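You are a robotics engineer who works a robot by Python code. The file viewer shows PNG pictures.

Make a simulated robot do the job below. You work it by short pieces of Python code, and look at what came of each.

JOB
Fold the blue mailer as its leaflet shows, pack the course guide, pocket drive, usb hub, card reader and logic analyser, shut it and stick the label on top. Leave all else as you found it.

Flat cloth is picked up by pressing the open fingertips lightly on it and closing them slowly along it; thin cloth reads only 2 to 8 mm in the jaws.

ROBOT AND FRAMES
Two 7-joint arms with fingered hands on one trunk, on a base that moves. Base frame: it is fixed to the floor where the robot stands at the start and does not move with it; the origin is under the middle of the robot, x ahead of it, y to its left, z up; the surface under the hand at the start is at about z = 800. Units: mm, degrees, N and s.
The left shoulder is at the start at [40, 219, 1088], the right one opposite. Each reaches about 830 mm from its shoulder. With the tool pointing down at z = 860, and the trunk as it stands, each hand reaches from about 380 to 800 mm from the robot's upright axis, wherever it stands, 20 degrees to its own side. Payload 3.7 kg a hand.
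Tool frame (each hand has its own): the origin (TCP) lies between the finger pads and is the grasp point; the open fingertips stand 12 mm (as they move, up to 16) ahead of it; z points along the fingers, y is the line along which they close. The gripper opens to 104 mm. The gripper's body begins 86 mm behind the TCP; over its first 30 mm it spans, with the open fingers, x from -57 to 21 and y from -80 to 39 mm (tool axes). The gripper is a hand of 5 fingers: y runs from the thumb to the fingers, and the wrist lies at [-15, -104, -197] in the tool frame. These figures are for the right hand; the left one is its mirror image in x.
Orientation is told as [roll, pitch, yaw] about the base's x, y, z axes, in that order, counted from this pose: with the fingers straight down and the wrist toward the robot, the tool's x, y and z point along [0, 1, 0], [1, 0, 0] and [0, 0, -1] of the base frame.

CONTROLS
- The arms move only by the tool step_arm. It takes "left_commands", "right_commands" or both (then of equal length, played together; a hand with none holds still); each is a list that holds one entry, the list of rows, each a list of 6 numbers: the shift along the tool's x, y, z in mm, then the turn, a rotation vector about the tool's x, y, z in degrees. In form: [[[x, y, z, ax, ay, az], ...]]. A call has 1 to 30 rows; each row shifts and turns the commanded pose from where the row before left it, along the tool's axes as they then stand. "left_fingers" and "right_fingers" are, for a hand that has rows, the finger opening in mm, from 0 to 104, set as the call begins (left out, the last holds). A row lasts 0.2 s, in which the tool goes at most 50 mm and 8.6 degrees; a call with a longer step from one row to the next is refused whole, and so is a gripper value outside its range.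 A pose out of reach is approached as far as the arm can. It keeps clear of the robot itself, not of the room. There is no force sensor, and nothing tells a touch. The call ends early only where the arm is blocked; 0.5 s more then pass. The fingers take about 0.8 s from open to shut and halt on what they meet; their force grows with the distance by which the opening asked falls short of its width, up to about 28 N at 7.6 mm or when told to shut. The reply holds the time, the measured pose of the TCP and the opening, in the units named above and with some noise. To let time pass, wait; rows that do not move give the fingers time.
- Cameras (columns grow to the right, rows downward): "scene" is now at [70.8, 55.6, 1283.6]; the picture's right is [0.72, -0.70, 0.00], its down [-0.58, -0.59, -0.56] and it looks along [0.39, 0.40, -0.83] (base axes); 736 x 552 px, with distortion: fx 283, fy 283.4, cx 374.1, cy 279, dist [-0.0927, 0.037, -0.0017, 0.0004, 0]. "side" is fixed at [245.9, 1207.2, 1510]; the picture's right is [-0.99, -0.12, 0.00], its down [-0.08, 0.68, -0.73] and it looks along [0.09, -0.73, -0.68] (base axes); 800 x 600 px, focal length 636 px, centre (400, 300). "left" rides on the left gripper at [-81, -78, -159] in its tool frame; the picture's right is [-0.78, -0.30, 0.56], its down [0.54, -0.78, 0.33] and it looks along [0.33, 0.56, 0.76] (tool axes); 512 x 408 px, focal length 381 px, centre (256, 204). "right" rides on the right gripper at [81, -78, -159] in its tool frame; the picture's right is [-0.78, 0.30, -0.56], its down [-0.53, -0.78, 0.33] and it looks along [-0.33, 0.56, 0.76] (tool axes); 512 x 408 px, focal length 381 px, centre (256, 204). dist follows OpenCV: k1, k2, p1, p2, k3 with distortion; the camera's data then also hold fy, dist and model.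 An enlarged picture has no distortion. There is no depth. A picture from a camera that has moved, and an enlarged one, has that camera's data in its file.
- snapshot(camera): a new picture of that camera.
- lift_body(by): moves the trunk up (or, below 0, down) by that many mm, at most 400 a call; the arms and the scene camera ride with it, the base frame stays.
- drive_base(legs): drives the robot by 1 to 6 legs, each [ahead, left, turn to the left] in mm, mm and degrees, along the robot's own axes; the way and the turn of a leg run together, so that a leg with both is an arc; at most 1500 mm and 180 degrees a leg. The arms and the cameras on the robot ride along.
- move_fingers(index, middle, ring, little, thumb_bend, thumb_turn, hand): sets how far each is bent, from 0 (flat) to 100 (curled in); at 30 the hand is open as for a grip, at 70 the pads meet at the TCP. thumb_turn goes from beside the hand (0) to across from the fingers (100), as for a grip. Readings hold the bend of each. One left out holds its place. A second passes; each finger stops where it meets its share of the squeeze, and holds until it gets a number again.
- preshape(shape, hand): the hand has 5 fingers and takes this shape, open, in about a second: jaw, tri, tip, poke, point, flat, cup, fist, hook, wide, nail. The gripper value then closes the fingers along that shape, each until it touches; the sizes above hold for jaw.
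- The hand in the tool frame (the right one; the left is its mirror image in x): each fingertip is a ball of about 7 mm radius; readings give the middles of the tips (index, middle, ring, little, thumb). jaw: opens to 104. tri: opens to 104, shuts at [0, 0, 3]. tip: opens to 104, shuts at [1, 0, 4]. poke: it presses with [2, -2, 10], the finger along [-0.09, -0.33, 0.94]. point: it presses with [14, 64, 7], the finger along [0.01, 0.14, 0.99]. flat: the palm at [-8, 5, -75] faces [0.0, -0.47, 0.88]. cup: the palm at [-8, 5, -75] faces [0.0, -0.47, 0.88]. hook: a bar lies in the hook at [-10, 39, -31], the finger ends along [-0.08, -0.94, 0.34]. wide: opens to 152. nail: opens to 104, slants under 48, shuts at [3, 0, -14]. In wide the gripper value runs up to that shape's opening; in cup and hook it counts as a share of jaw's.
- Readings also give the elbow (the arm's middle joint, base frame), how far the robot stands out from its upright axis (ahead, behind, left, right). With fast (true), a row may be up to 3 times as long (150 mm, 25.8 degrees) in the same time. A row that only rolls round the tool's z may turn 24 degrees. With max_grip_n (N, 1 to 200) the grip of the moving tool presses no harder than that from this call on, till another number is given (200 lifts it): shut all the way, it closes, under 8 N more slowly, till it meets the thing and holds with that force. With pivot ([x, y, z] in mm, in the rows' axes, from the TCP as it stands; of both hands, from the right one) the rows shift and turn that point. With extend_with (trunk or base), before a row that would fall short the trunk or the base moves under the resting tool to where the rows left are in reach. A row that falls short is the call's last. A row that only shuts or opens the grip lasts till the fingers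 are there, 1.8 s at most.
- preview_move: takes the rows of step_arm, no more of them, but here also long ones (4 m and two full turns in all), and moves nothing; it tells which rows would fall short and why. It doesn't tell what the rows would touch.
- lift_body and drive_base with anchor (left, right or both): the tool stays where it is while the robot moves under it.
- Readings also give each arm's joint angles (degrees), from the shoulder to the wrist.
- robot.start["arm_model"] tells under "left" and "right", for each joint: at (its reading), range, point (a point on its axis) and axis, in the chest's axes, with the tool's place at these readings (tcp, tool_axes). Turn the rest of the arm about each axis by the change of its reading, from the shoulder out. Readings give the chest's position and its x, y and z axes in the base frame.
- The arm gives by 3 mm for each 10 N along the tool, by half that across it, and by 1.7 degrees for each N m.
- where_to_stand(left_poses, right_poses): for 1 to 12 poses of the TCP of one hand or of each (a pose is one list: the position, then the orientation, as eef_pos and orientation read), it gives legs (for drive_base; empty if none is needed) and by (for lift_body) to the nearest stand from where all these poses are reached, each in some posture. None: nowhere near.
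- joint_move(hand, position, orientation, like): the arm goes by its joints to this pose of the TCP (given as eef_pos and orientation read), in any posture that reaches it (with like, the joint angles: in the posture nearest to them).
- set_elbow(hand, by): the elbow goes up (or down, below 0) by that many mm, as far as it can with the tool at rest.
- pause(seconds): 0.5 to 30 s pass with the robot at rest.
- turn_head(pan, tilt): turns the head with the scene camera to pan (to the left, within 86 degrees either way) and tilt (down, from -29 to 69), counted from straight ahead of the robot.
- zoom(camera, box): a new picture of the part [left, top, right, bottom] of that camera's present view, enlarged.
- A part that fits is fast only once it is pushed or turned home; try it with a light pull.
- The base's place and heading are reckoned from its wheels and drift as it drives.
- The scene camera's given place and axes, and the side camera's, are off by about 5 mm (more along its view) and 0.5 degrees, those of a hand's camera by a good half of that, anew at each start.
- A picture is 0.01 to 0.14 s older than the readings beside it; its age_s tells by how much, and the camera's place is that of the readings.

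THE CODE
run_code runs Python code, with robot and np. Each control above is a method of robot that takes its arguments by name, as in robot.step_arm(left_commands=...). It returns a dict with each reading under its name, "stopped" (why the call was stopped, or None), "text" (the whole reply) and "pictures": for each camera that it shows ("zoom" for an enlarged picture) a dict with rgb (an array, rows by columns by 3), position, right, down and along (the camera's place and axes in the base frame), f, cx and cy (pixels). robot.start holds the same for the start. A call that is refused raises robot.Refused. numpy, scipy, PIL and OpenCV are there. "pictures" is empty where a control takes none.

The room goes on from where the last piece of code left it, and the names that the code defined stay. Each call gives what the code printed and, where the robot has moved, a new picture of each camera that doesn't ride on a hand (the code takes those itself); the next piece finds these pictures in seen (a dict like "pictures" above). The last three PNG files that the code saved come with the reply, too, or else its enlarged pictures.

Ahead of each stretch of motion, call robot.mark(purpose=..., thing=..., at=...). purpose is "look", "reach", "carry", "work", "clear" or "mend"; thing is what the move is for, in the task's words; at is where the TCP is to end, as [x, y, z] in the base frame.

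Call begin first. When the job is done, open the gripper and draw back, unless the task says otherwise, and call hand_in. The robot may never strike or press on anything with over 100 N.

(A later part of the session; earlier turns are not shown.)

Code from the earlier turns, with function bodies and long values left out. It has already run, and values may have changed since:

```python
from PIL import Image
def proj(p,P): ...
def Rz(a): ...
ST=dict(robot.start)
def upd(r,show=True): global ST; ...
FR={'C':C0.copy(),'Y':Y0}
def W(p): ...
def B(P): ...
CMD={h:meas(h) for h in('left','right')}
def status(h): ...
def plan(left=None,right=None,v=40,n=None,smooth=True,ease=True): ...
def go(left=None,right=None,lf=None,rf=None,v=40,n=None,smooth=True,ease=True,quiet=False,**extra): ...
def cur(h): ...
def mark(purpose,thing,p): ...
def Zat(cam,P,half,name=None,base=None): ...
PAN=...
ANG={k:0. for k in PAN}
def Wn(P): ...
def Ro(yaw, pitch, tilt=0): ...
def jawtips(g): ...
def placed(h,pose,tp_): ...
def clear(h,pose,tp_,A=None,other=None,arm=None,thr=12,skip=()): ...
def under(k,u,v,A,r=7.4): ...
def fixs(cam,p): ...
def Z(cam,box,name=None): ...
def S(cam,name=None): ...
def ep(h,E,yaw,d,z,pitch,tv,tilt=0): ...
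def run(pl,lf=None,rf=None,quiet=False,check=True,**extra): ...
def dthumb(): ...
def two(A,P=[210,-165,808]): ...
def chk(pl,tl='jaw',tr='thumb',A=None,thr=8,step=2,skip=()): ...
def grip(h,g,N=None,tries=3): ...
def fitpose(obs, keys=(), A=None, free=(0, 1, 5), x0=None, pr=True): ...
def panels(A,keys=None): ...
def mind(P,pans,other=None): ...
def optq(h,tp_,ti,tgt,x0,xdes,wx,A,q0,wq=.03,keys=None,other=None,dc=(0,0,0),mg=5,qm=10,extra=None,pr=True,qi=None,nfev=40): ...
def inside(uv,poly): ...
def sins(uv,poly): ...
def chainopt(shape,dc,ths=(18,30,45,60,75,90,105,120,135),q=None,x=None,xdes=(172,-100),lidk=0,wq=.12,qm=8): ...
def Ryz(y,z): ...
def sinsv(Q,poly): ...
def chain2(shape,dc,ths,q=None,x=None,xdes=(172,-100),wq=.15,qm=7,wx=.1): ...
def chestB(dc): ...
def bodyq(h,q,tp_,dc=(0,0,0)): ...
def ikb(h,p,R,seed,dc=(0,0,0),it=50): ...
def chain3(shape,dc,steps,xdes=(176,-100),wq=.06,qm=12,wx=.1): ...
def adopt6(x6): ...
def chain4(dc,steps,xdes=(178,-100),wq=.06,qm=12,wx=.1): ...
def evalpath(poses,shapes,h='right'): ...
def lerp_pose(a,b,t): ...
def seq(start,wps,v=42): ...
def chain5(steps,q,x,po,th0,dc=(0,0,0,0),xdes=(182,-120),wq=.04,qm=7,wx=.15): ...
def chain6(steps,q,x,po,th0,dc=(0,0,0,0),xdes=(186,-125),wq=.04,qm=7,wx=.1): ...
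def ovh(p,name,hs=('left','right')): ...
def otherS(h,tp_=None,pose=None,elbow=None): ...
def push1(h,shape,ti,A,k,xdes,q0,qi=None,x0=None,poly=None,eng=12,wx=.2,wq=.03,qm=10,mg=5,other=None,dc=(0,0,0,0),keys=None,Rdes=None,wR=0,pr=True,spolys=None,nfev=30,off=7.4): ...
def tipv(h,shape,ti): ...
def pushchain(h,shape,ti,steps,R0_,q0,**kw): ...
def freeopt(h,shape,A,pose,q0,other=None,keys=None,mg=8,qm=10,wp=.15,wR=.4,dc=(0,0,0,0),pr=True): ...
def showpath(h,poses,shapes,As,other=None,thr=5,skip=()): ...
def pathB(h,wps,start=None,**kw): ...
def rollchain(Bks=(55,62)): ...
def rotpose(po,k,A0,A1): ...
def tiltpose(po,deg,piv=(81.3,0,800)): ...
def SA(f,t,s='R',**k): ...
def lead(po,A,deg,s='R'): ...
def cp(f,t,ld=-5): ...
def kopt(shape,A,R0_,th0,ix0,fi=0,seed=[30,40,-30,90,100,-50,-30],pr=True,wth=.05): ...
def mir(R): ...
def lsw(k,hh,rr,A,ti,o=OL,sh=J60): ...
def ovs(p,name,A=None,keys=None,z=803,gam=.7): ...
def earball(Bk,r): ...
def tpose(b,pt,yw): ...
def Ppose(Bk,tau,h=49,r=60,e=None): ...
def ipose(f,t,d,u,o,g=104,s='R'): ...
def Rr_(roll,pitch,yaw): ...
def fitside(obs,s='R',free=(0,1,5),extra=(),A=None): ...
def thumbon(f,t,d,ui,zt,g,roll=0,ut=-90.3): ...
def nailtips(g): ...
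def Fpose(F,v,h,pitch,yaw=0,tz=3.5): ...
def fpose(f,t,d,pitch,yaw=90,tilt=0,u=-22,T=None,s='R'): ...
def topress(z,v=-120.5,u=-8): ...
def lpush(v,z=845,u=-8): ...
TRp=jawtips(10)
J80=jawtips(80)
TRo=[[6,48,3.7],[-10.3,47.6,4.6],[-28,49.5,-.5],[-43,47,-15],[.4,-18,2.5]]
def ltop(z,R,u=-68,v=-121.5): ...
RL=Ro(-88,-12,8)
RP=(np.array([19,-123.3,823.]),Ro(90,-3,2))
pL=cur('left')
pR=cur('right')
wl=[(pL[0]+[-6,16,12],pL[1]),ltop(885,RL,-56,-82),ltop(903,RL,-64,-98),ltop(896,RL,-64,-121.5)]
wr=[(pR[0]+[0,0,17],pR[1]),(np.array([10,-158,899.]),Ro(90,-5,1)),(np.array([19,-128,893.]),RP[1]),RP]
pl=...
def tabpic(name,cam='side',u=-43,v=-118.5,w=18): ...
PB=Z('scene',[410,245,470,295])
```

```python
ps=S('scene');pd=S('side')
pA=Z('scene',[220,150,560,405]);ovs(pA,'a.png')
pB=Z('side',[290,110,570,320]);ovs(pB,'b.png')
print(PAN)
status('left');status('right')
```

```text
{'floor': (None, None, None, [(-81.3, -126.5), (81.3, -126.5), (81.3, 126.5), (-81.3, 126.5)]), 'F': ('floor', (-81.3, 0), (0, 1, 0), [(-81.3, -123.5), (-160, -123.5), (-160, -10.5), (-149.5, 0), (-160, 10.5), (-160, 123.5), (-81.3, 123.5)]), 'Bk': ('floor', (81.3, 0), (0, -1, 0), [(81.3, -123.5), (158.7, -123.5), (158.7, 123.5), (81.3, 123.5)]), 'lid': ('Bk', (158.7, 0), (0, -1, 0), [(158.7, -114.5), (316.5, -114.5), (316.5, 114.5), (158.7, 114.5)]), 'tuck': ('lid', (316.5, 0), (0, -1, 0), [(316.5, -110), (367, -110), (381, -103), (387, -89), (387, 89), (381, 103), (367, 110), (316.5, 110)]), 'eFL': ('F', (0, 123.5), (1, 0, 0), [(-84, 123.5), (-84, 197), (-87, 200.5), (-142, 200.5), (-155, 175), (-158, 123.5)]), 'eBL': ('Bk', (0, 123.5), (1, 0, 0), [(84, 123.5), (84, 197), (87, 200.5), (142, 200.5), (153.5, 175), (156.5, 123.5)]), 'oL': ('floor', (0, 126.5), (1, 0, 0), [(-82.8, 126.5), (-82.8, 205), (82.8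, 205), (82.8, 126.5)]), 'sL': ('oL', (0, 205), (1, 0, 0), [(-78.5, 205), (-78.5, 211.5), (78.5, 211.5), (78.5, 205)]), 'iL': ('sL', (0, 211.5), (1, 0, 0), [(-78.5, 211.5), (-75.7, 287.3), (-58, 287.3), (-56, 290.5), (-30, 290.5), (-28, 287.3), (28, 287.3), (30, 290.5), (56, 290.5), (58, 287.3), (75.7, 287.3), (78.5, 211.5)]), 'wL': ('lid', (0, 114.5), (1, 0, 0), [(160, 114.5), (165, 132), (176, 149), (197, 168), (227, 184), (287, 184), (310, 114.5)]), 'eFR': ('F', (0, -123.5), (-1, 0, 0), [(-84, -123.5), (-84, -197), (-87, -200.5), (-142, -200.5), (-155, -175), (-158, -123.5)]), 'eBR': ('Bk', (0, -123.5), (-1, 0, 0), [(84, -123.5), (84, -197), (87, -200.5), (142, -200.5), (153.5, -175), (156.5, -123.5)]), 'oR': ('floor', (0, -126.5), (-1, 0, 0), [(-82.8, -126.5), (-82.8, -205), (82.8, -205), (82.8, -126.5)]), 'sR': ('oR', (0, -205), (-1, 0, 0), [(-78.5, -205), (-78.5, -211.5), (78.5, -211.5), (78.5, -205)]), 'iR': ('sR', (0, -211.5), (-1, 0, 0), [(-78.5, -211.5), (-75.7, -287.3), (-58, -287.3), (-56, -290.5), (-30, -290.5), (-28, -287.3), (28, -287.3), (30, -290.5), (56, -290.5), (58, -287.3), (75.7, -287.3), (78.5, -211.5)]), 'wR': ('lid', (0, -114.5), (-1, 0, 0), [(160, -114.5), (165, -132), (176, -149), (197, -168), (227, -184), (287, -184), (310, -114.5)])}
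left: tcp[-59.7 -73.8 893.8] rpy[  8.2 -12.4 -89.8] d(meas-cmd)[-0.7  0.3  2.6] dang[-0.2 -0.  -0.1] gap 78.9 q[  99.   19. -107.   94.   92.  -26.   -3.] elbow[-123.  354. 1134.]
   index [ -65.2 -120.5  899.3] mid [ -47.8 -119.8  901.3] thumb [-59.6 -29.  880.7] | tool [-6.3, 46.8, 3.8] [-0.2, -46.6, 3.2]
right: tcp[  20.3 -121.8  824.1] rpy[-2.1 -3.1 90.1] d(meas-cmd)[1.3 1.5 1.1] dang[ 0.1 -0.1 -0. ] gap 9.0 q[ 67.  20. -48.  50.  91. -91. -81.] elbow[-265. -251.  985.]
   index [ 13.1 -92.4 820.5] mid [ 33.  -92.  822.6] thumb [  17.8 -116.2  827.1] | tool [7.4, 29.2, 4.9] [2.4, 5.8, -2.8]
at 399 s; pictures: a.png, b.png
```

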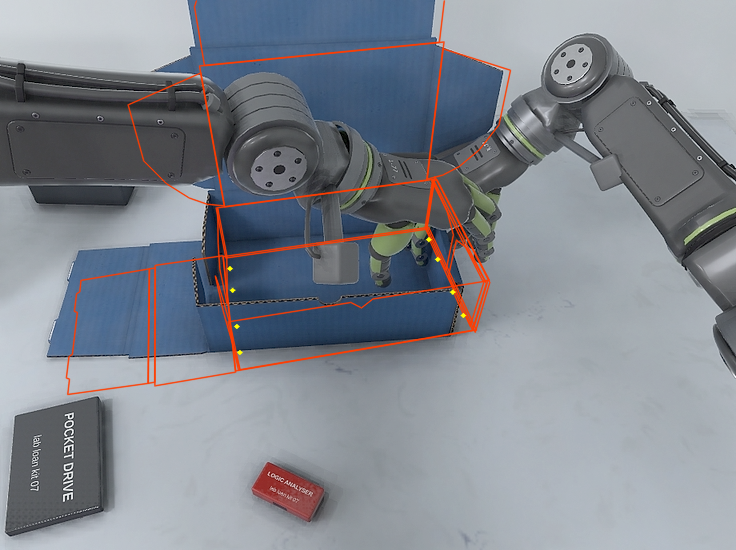

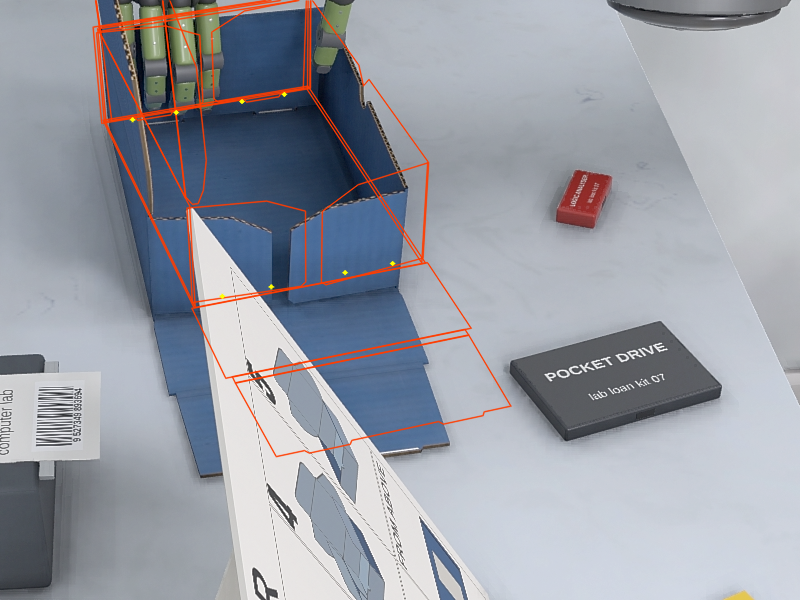

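```python
def sv(p,name,gam=.7): Image.fromarray((255*(np.asarray(p['rgb'])/255.)**gam).astype(np.uint8)).save(name)
p1=Z('scene',[232,250,342,332]);sv(p1,'a.png')
p2=Z('side',[335,180,475,285]);sv(p2,'b.png')
p3=Z('scene',[370,245,460,312]);sv(p3,'c.png')
```

```text
at 399 s; pictures: a.png, b.png, c.png
```

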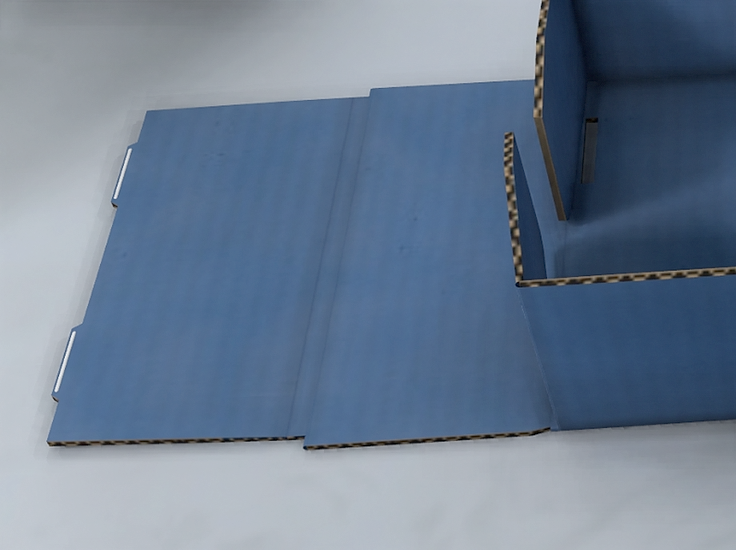

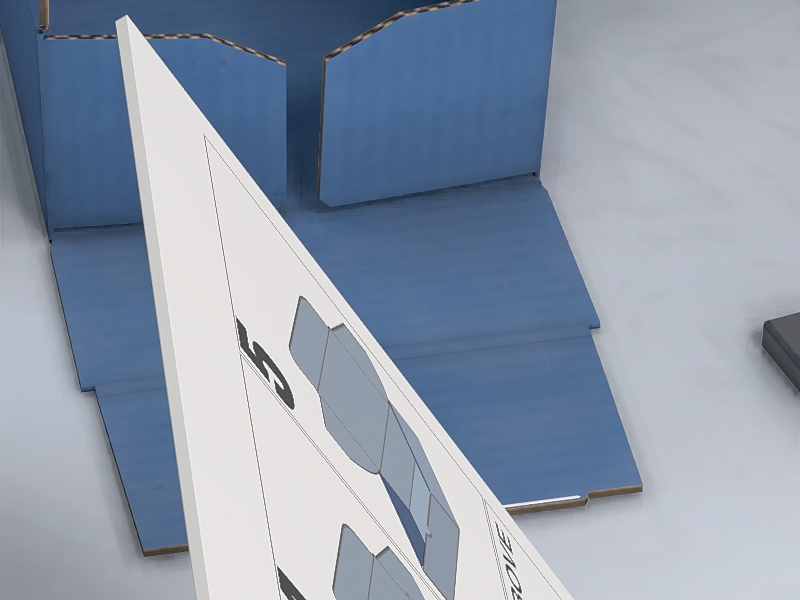

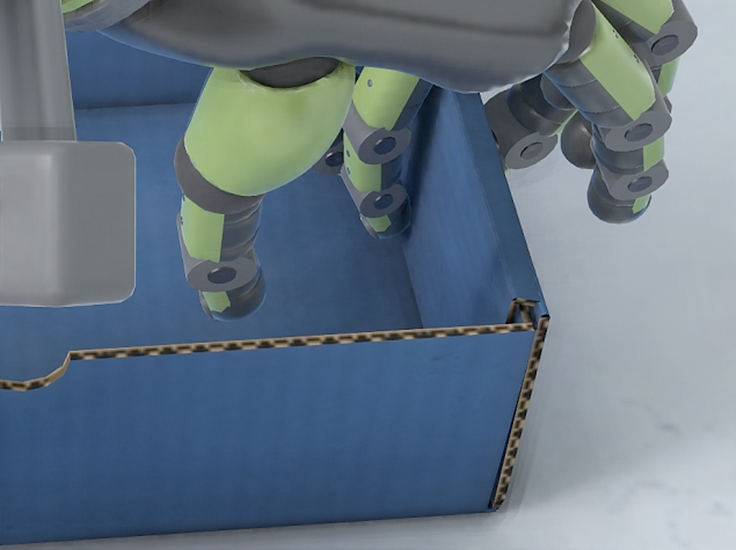

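```python
obs=[(p1,(48,440),'iL',(-75.7,287.3)),(p1,(147,111),'iL',(75.7,287.3)),(p1,(304,446),'oL',(-82.8,205)),(p1,(371,88),'oL',(82.8,205)),
(p2,(642,485),'iL',(-75.7,287.3)),(p2,(143,550),'iL',(75.7,287.3)),(p2,(599,322),'oL',(-82.8,205)),(p2,(80,386),'oL',(82.8,205))]
x6,A,_=fitpose(obs)
adopt6(x6)
pA=Z('scene',[220,150,560,405]);ovs(pA,'a.png')
pB=Z('side',[290,110,570,320]);ovs(pB,'b.png')
status('left');status('right')
tabpic('c.png')
```

```text
pose [13.2 16.7  0.   0.   0.  -7.1] {} res [ 0.8  1.   1.3  0.5  0.4 -0.5  0.7 -0.3  0.3  1.8  0.2  1.9  0.1  0.6  0.1  0.8]
FR {'C': array([427.4, 115.5,   0. ]), 'Y': np.float64(18.396095626074672)}
left: tcp[-61.1 -98.8 893.8] rpy[  8.2 -12.4 -82.7] d(meas-cmd)[-0.8  0.2  2.6] dang[-0.2 -0.1 -0.1] gap 78.9 q[  99.   19. -107.   94.   92.  -26.   -3.] elbow[-177.  318. 1134.]
   index [ -60.8 -145.9  899.3] mid [ -43.7 -143.   901.3] thumb [-66.6 -54.3 880.7] | tool [-6.3, 46.8, 3.8] [-0.2, -46.6, 3.2]
right: tcp[  24.2 -136.6  824.1] rpy[-2.1 -3.1 97.2] d(meas-cmd)[1.1 1.6 1.1] dang[ 0.1 -0.1 -0. ] gap 9.0 q[ 67.  20. -48.  50.  91. -91. -81.] elbow[-243. -300.  985.]
   index [  13.4 -108.3  820.5] mid [  33.1 -105.4  822.6] thumb [  21.  -131.3  827.1] | tool [7.4, 29.2, 4.9] [2.4, 5.8, -2.8]
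at 399 s; pictures: a.png, b.png, c.png
```

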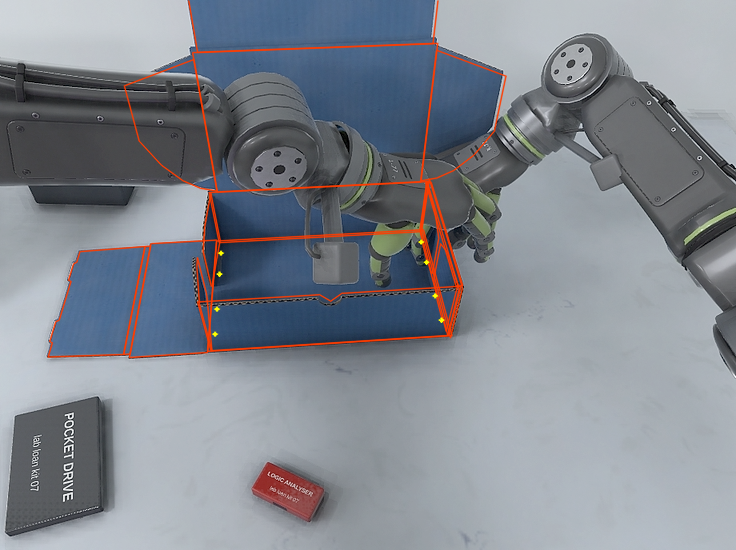

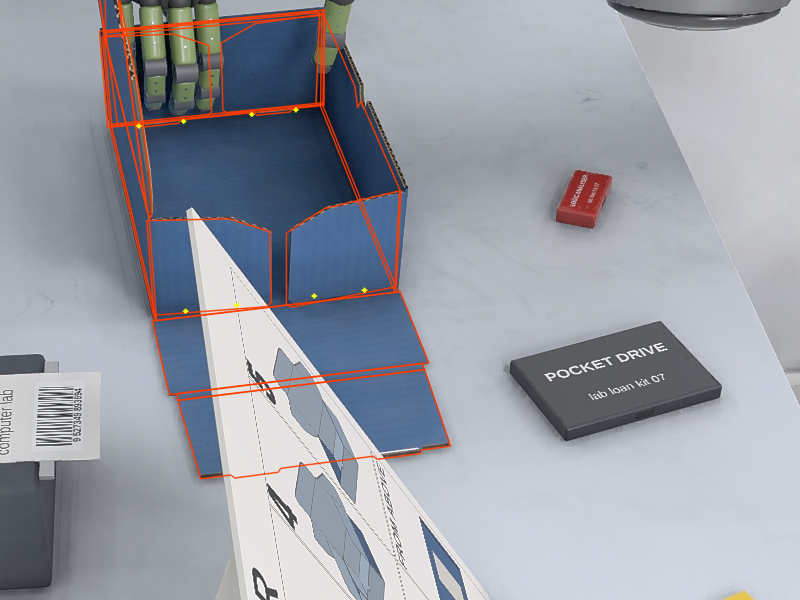

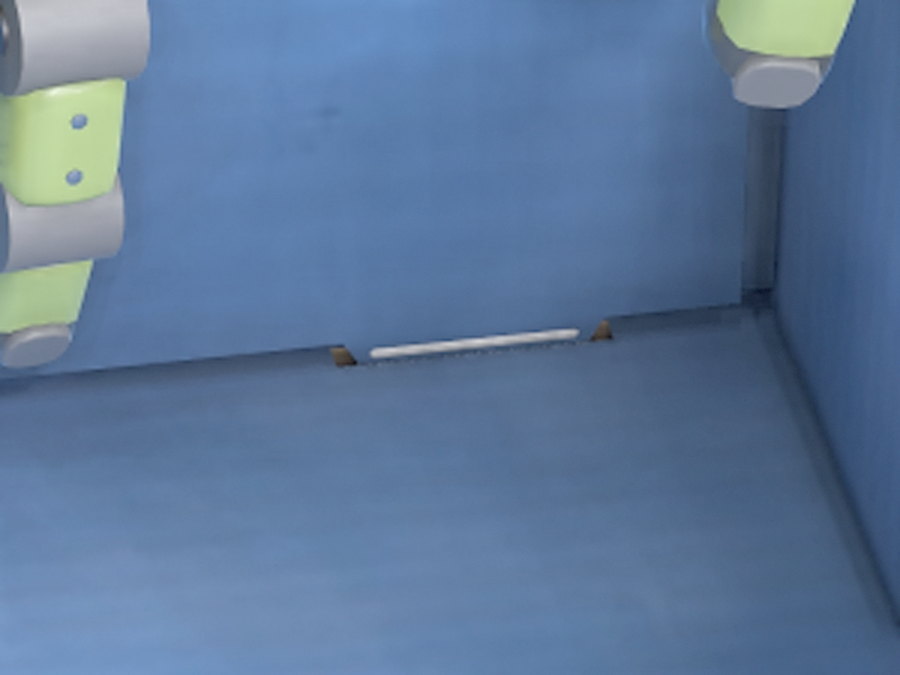

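```python
oth=otherS('right')
for u in (-68,-60):
  for yaw in (-88,-83):
    R=Ro(yaw,-12,8)
    po=ltop(889,R,u,-121.5)
    Pp,r,N=placed('left',po,J80);d=(np.linalg.norm(Pp[:,None]-oth[0][None],axis=2)-oth[1]).min(1)-r
    print(u,yaw,po[0],[ (N[i],round(d[i])) for i in np.argsort(d)[:3]],clear('left',po,J80,thr=4))
    print(po[0]+np.array([tipv('left',J80,i) for i in range(5)])@R.T)
pl=S('left');sv(pl,'a.png');pr=S('right');sv(pr,'b.png')
```

```text
-68 -88 [-62.9 -74.1 884.2] [(np.str_('littletip'), 15), (np.str_('little'), 17), (np.str_('little'), 20)] {'sR:indextip': 1, 'iR:indextip': 2, 'oR:indextip': 3, 'sR:middletip': 3}
[[ -68.  -121.5  889. ]
 [ -51.2 -120.9  891.6]
 [ -35.9 -120.5  897.9]
 [ -23.2 -115.   913.4]
 [ -62.7  -28.5  871.4]]
-68 -83 [-67.  -73.9 883.6] [(np.str_('littletip'), 16), (np.str_('little'), 18), (np.str_('little'), 21)] {'F:thumb': -1, 'sR:indextip': 1, 'F:thumbtip': 2, 'iR:indextip': 2, 'oR:indextip': 3, 'sR:middletip': 3}
[[ -68.  -121.5  889. ]
 [ -51.3 -119.4  891.5]
 [ -36.2 -117.6  897.8]
 [ -23.9 -110.8  913.3]
 [ -70.8  -28.6  870.2]]
-60 -88 [-54.9 -74.1 884.2] [(np.str_('littletip'), 7), (np.str_('little'), 9), (np.str_('little'), 13)] {'sR:indextip': 1, 'iR:indextip': 2, 'oR:indextip': 3, 'sR:middletip': 3}
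[[ -60.  -121.5  889. ]
 [ -43.2 -120.9  891.6]
 [ -27.9 -120.5  897.9]
 [ -15.2 -115.   913.4]
 [ -54.7  -28.5  871.4]]
-60 -83 [-59.  -73.9 883.6] [(np.str_('littletip'), 9), (np.str_('little'), 11), (np.str_('little'), 14)] {'sR:indextip': 1, 'iR:indextip': 2, 'oR:indextip': 3, 'sR:middletip': 3}
[[ -60.  -121.5  889. ]
 [ -43.3 -119.4  891.5]
 [ -28.2 -117.6  897.8]
 [ -15.9 -110.8  913.3]
 [ -62.8  -28.6  870.2]]
at 399 s; pictures: a.png, b.png
```

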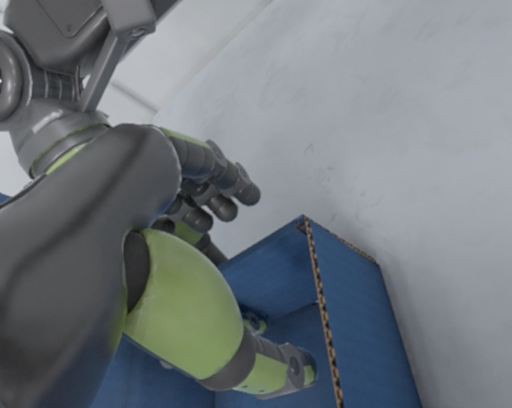

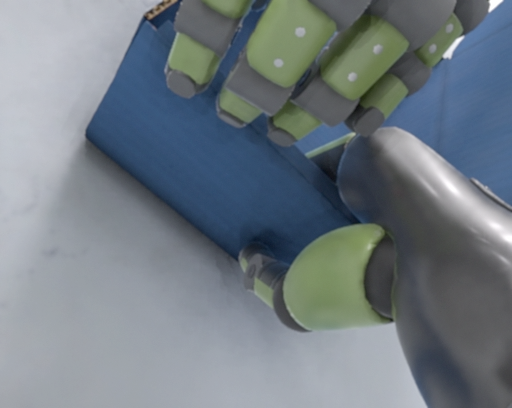

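```python
RL=Ro(-88,-12,8)
po=ltop(891,RL,-64,-121.5)
mark('reach','right inner wall top',po[0])
go(left=[po],v=25)
p=Zat('scene',W([-60,-122,882]),22);ovs(p,'a.png',keys=['sR','oR','iR'])
p=Zat('right',W([-60,-122,882]),110);sv(p,'b.png')
p=Zat('left',W([-60,-122,882]),90);sv(p,'c.png')
```

```text
left: tcp[-59.4 -72.7 887.5] rpy[  8.1 -12.2 -89.9] d(meas-cmd)[-0.5  1.4  1.3] dang[-0.   0.1 -0.2] gap 78.9 q[  93.   24. -100.   93.  105.  -32.  -27.] elbow[-181.  340. 1102.]
   index [ -65.  -119.5  892.8] mid [ -47.7 -118.8  894.8] thumb [-59.4 -26.7 874.4] | tool [-6.3, 46.8, 3.8] [-0.3, -47.8, 3.1]
at 400 s; pictures: scene, side, a.png, b.png, c.png
```

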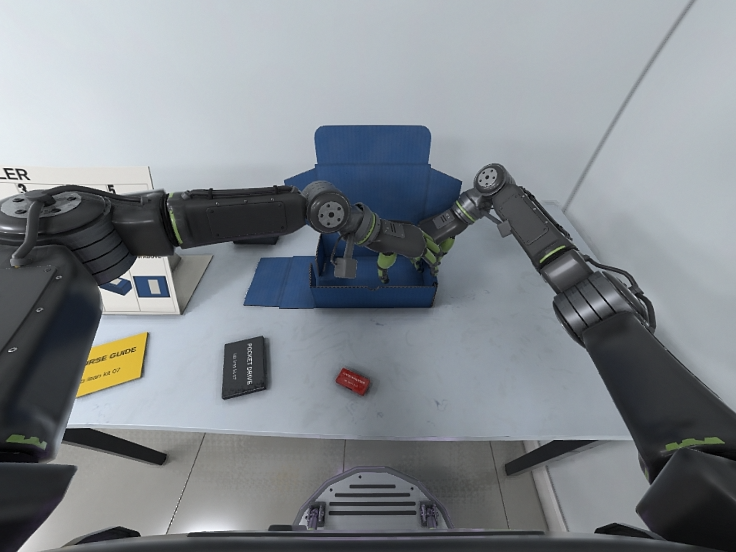

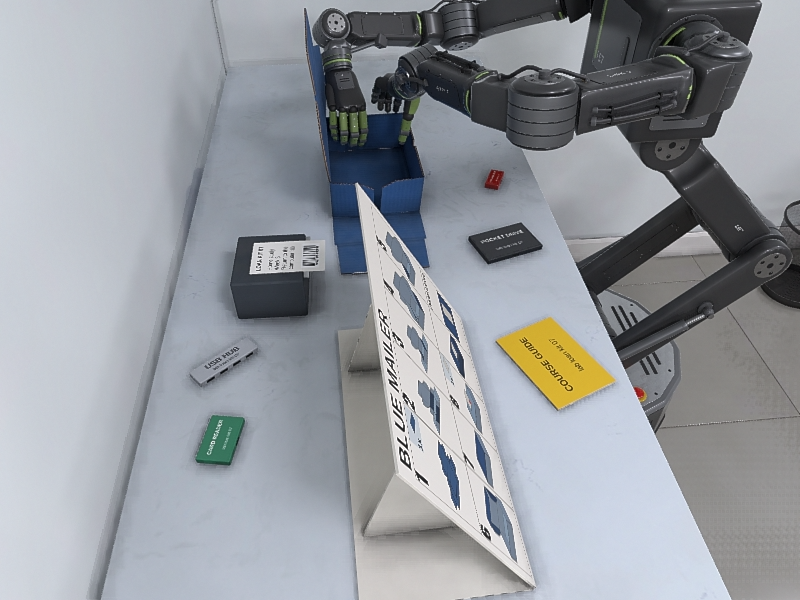

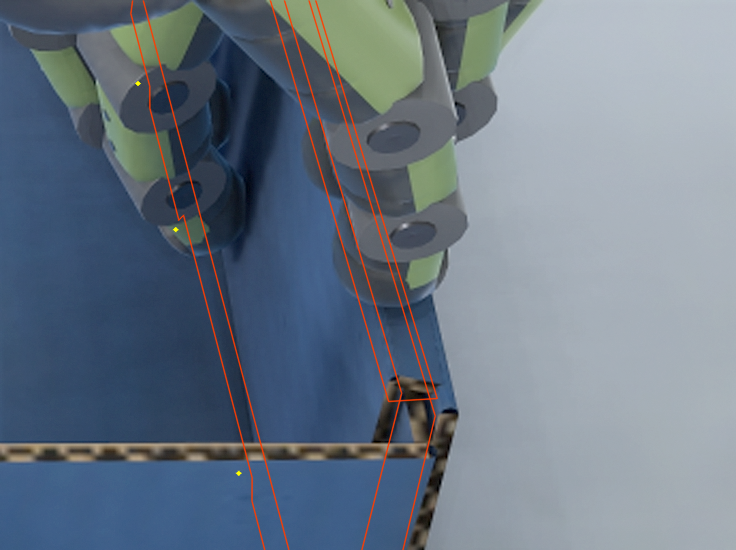

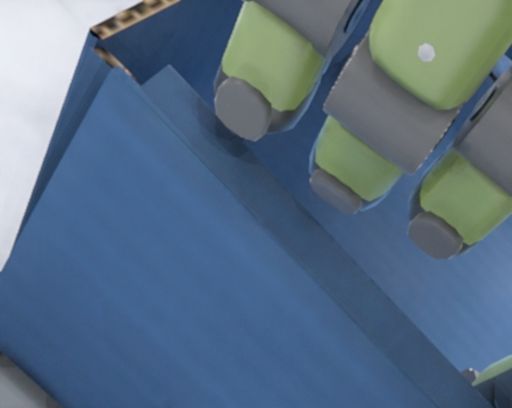

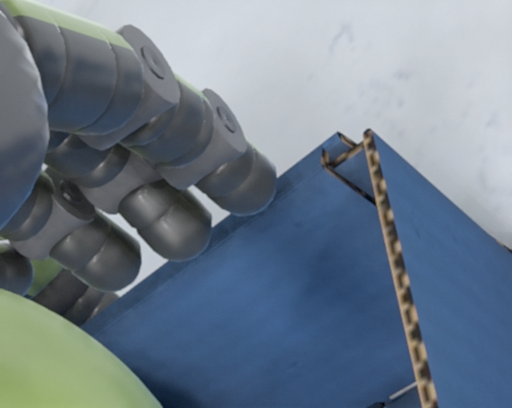

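```python
po=ltop(877,RL,-64,-123.5)
mark('work','right inner wall top (tabs into slots)',po[0])
go(left=[ltop(887,RL,-64,-123.5),po],v=6)
status('right')
tabpic('a.png')
p=Zat('scene',W([-60,-122,882]),22);sv(p,'b.png')
p=Zat('left',W([-60,-122,862]),130);sv(p,'c.png')
```

```text
left: tcp[-59.  -75.8 880.8] rpy[  8.4 -13.4 -89.9] d(meas-cmd)[-0.   0.3  8.6] dang[-1.2 -0.2 -0.1] gap 79.1 q[  93.   24. -101.   93.  105.  -30.  -27.] elbow[-177.  344. 1100.]
   index [ -64.8 -123.1  887.1] mid [ -47.9 -123.1  891.2] thumb [-58.9 -30.  866.7] | tool [-6.6, 47.4, 3.9] [-0.3, -47.8, 3.1]
right: tcp[  23.8 -137.   823.8] rpy[-2.  -2.9 97.2] d(meas-cmd)[0.7 1.2 0.8] dang[-0.1 -0.   0. ] gap 7.5 q[ 68.  21. -50.  49.  93. -91. -81.] elbow[-245. -303.  988.]
   index [  15.  -121.6  821.5] mid [  33.5 -122.8  823.6] thumb [  23.3 -141.4  822.4] | tool [6.9, 16.2, 2.9] [1.1, -4.4, 1.1]
at 401 s; pictures: scene, side, a.png, b.png, c.png
```

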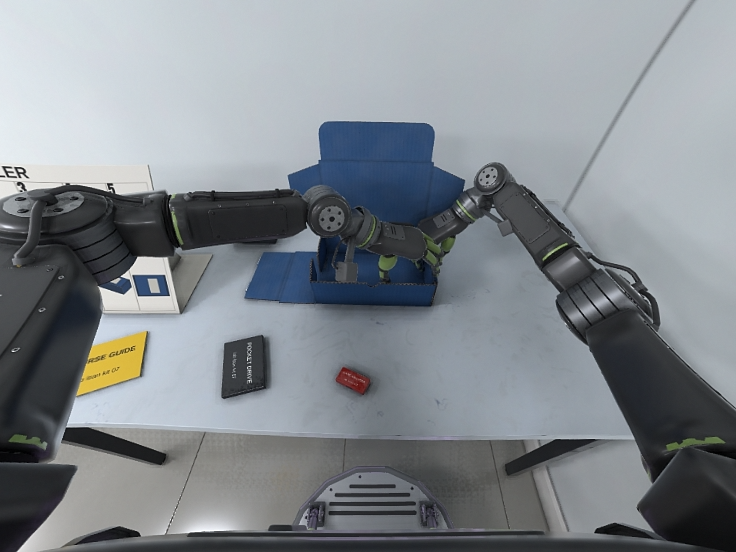

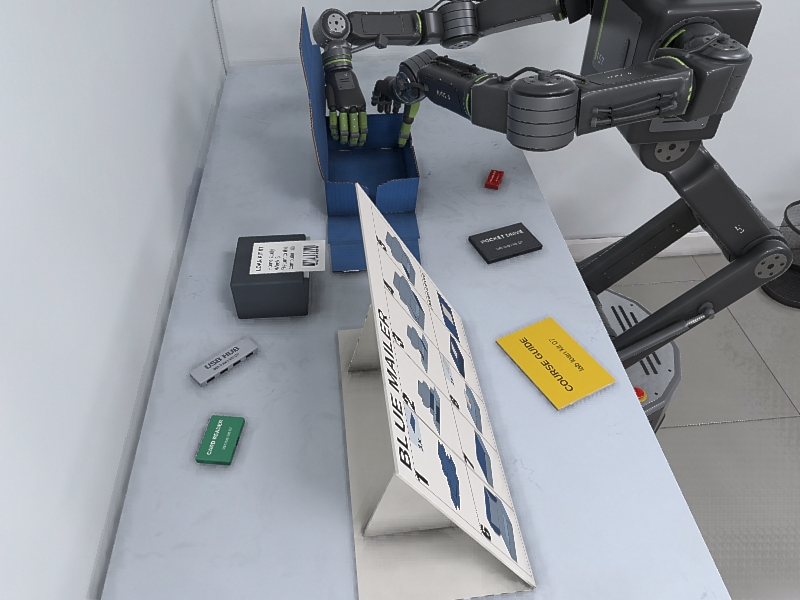

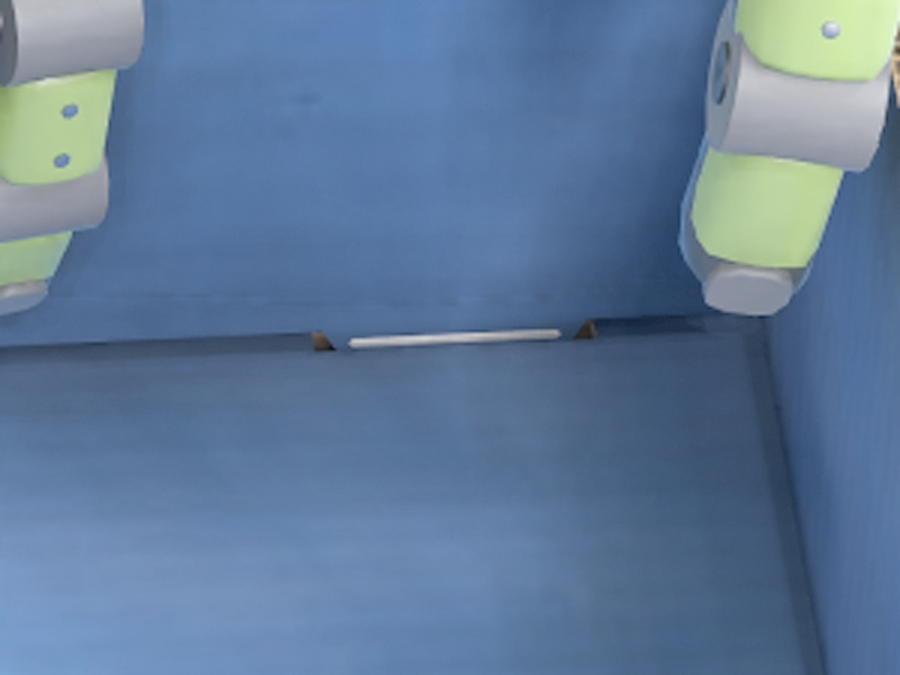

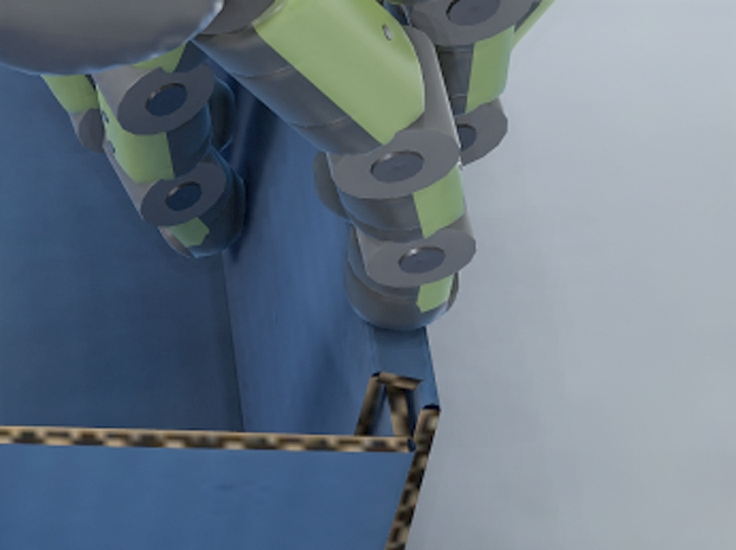

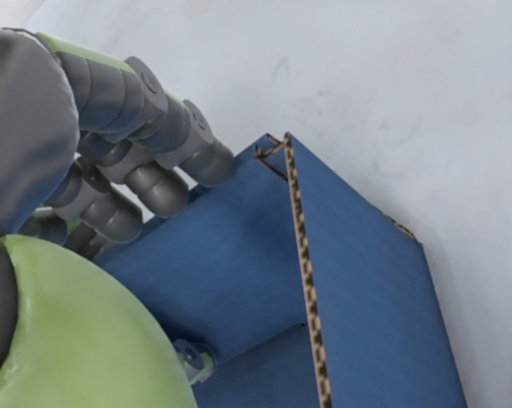

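```python
t0=tabpic('a.png',w=12)
pr_,Rr=cur('right')
po=ltop(871,RL,-64,-123.0)
go(left=[po],right=[(pr_+[0,0,-3],Rr)],v=4)
tabpic('b.png',w=12)
p=Zat('scene',W([-60,-122,882]),22);sv(p,'c.png')
```

```text
left: tcp[-59.6 -76.2 879.3] rpy[  8.7 -14.5 -89.9] d(meas-cmd)[-0.7 -0.6 13.1] dang[-2.3 -0.5 -0.1] gap 80.5 q[  92.   24. -101.   93.  105.  -29.  -28.] elbow[-182.  346. 1098.]
   index [ -65.5 -123.3  886.5] mid [ -47.8 -123.7  889.1] thumb [-59.5 -30.7 864.3] | tool [-6.6, 47.4, 3.9] [-0.3, -47.8, 3.1]
right: tcp[  22.6 -138.   823.4] rpy[-2.1 -3.  97.3] d(meas-cmd)[-0.5  0.2  3.4] dang[ 0.  -0.1  0.1] gap 7.4 q[ 68.  21. -50.  48.  93. -91. -82.] elbow[-244. -302.  987.]
   index [  13.8 -122.7  821.1] mid [  32.3 -123.9  823.3] thumb [  21.4 -142.9  822.4] | tool [6.9, 16.2, 2.9] [1.8, -4.7, 0.7]
at 402 s; pictures: scene, side, a.png, b.png, c.png
```

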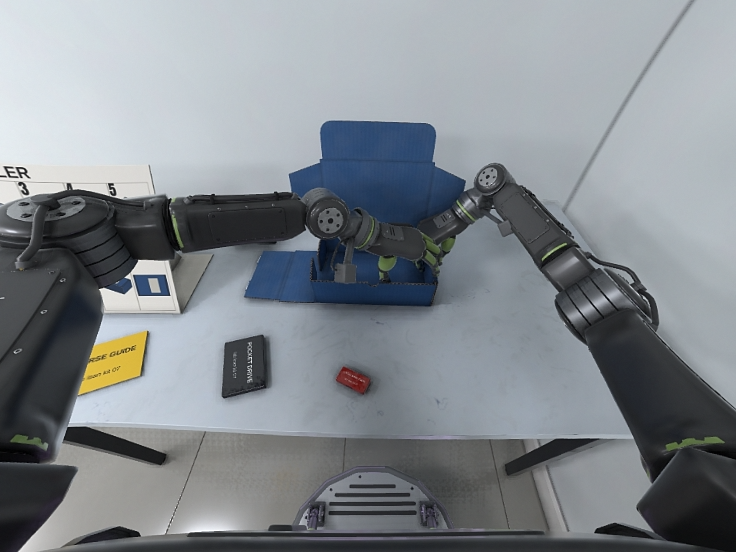

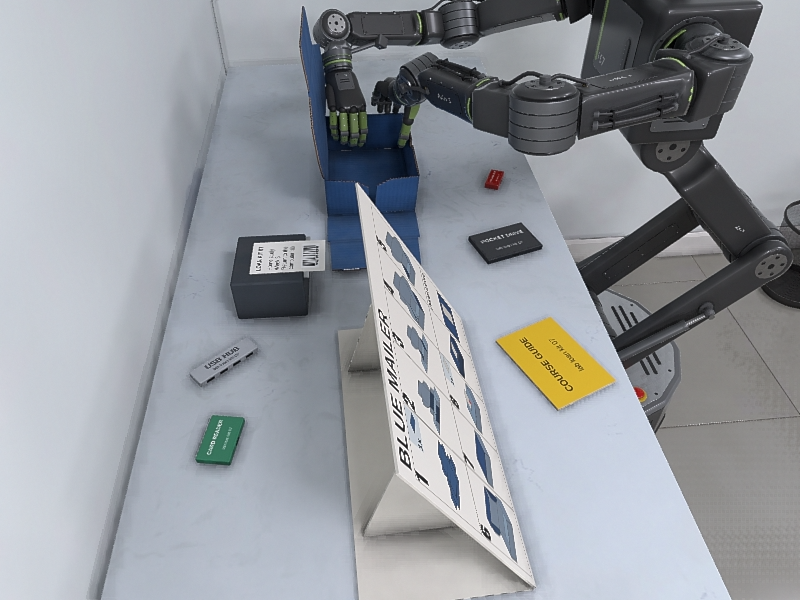

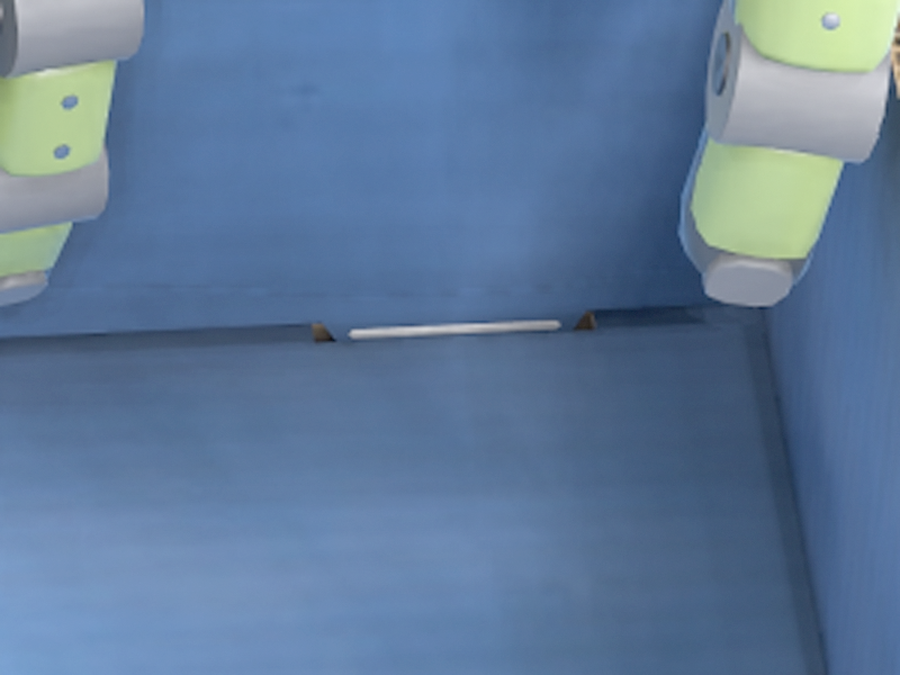

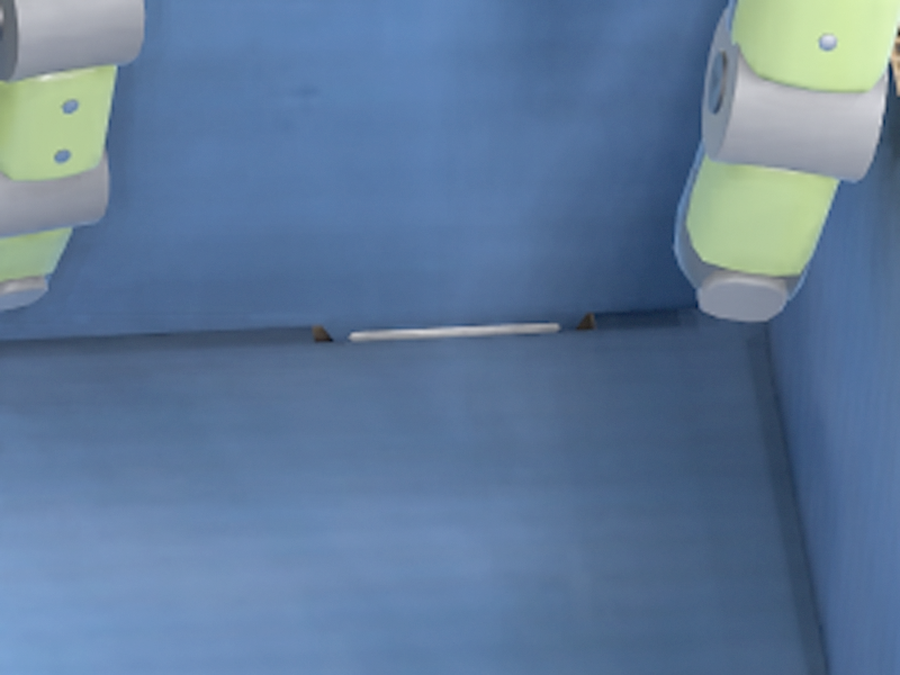

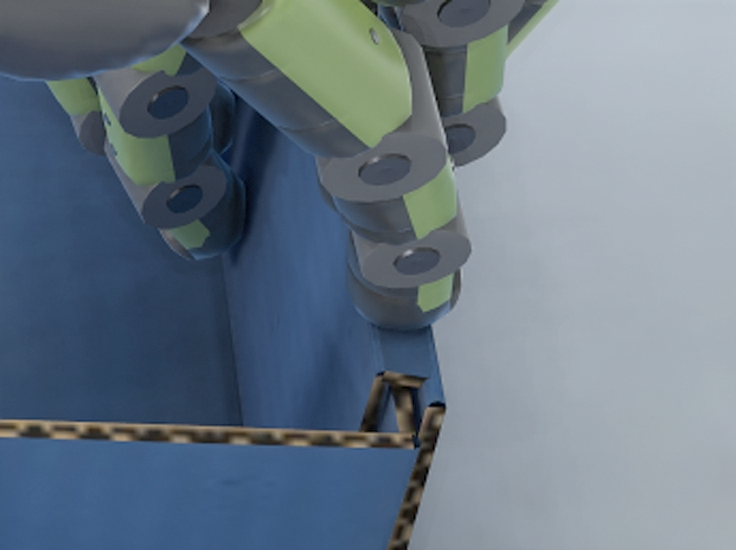

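```python
pr_,Rr=cur('right')
po=ltop(865.5,RL,-64,-122.5)
go(left=[po],right=[(pr_+[0,0,-1.5],Rr)],v=3)
tabpic('b.png',w=12)
p=Zat('scene',W([-60,-122,882]),22);sv(p,'c.png')
```

```text
left: tcp[-59.2 -77.3 878.7] rpy[  9.1 -15.4 -90. ] d(meas-cmd)[-0.2 -2.2 18. ] dang[-3.2 -0.9 -0.1] gap 79.6 q[  91.   24. -100.   93.  105.  -28.  -29.] elbow[-178.  347. 1091.]
   index [ -65.1 -124.3  886.6] mid [ -47.6 -124.8  890.5] thumb [-59.  -32.1 863. ] | tool [-6.6, 47.4, 3.9] [-0.3, -47.8, 3.1]
right: tcp[  22.4 -138.2  823.2] rpy[-2.3 -3.1 97.4] d(meas-cmd)[-0.7  0.   4.7] dang[ 0.1 -0.3  0.2] gap 7.4 q[ 68.  21. -50.  48.  93. -91. -82.] elbow[-241. -301.  988.]
   index [  13.6 -122.8  820.9] mid [  32.1 -124.   823.2] thumb [  21.6 -142.9  821.9] | tool [6.9, 16.2, 2.9] [1.4, -4.6, 1.0]
at 403 s; pictures: scene, side, b.png, c.png
```

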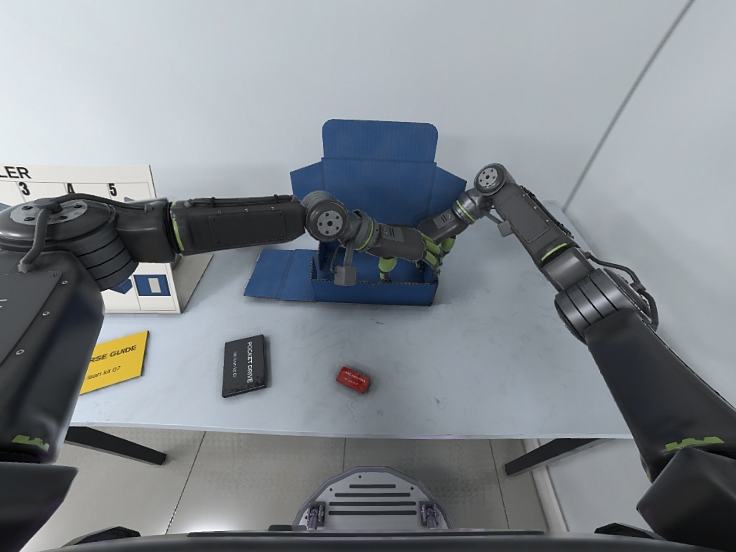

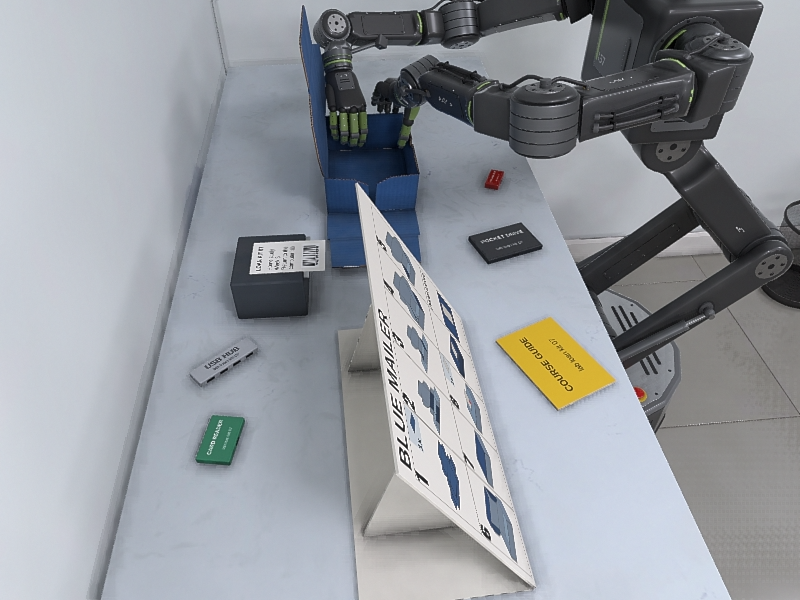

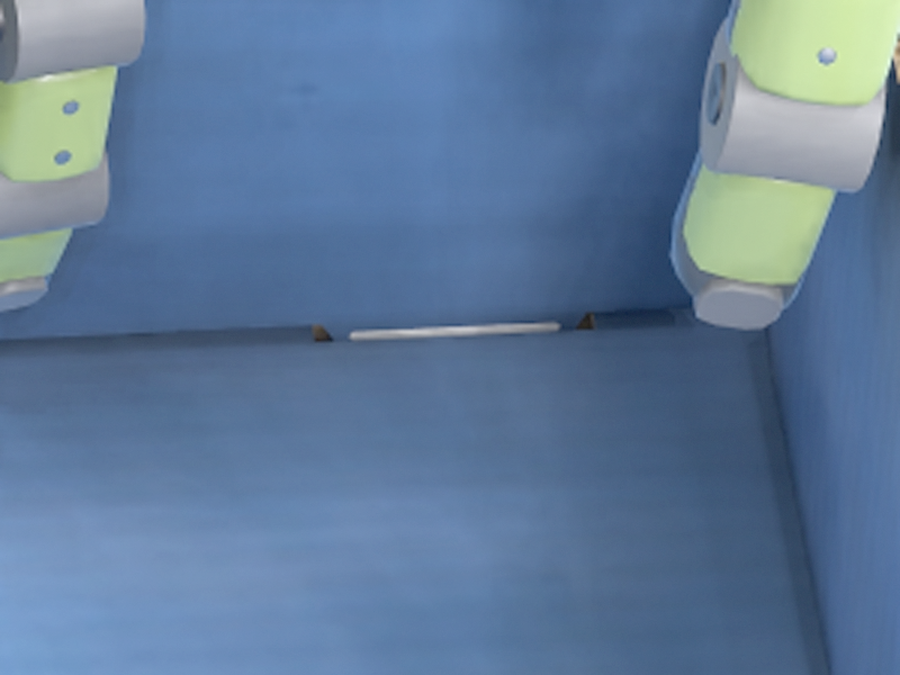

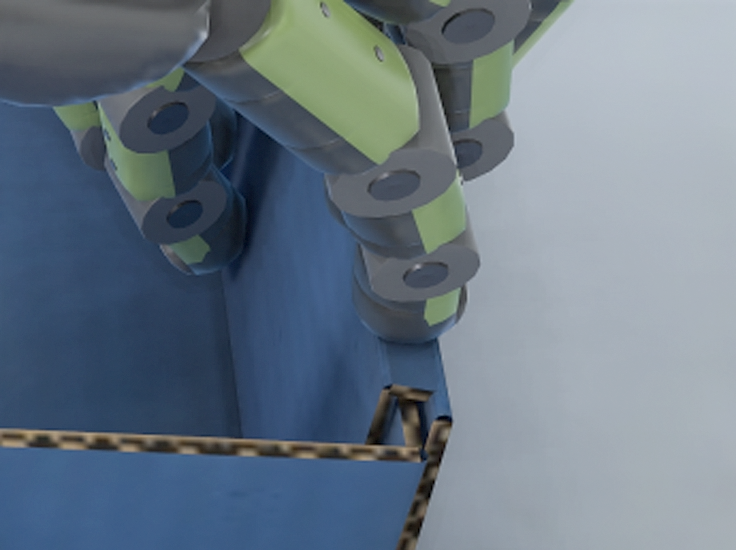

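```python
print({k:v for k,v in ST.items() if 'right' in k and ('bend' in k or 'finger' in k or 'shape' in k)})
pr_,Rr=cur('right')
mark('clear','right double wall',pr_+[0,0,4])
go(left=[ltop(876,RL,-64,-122.5)],right=[(pr_+[0,0,4],Rr)],v=6,quiet=True)
r=upd(robot.move_fingers(hand='right',index=52,middle=52,ring=52,little=52,thumb_bend=52))
status('right');status('left')
tabpic('b.png',w=12)
p=Zat('scene',W([-60,-122,882]),22);sv(p,'c.png')
```

```text
{'right_finger_gap': 7.4, 'right_shape': 'fingers', 'right_bend': [64.0, 68.0, 71.0, 71.0, 68.0, 100.0], 'right_fingertips': [[6.9, 16.2, 2.9], [-11.4, 12.8, 1.2], [-27.3, 9.2, -4.4], [-41.1, 5.6, -11.9], [1.4, -4.6, 1.0]]}
right: tcp[  23.5 -139.1  822.9] rpy[-2.  -3.1 97.1] d(meas-cmd)[ 0.4 -0.9  0.4] dang[ 0.1  0.  -0.1] gap 46.2 q[ 68.  21. -50.  49.  93. -91. -81.] elbow[-245. -304.  987.]
   index [  13.3 -109.6  820.8] mid [  30.6 -108.6  821.9] thumb [  27.4 -169.3  818.4] | tool [6.6, 30.3, 3.5] [-0.1, -30.7, 2.8]
left: tcp[-58.8 -76.4 880.6] rpy[  8.6 -14.  -89.9] d(meas-cmd)[ 0.1 -1.3  9.4] dang[-1.8 -0.4 -0.1] gap 79.1 q[  92.   24. -101.   92.  105.  -30.  -28.] elbow[-180.  344. 1097.]
   index [ -63.4 -123.1  886.5] mid [ -47.8 -122.2  889.4] thumb [-58.8 -30.8 866. ] | tool [-5.4, 46.8, 4.8] [-0.3, -47.8, 3.1]
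at 406 s; pictures: scene, side, b.png, c.png
```

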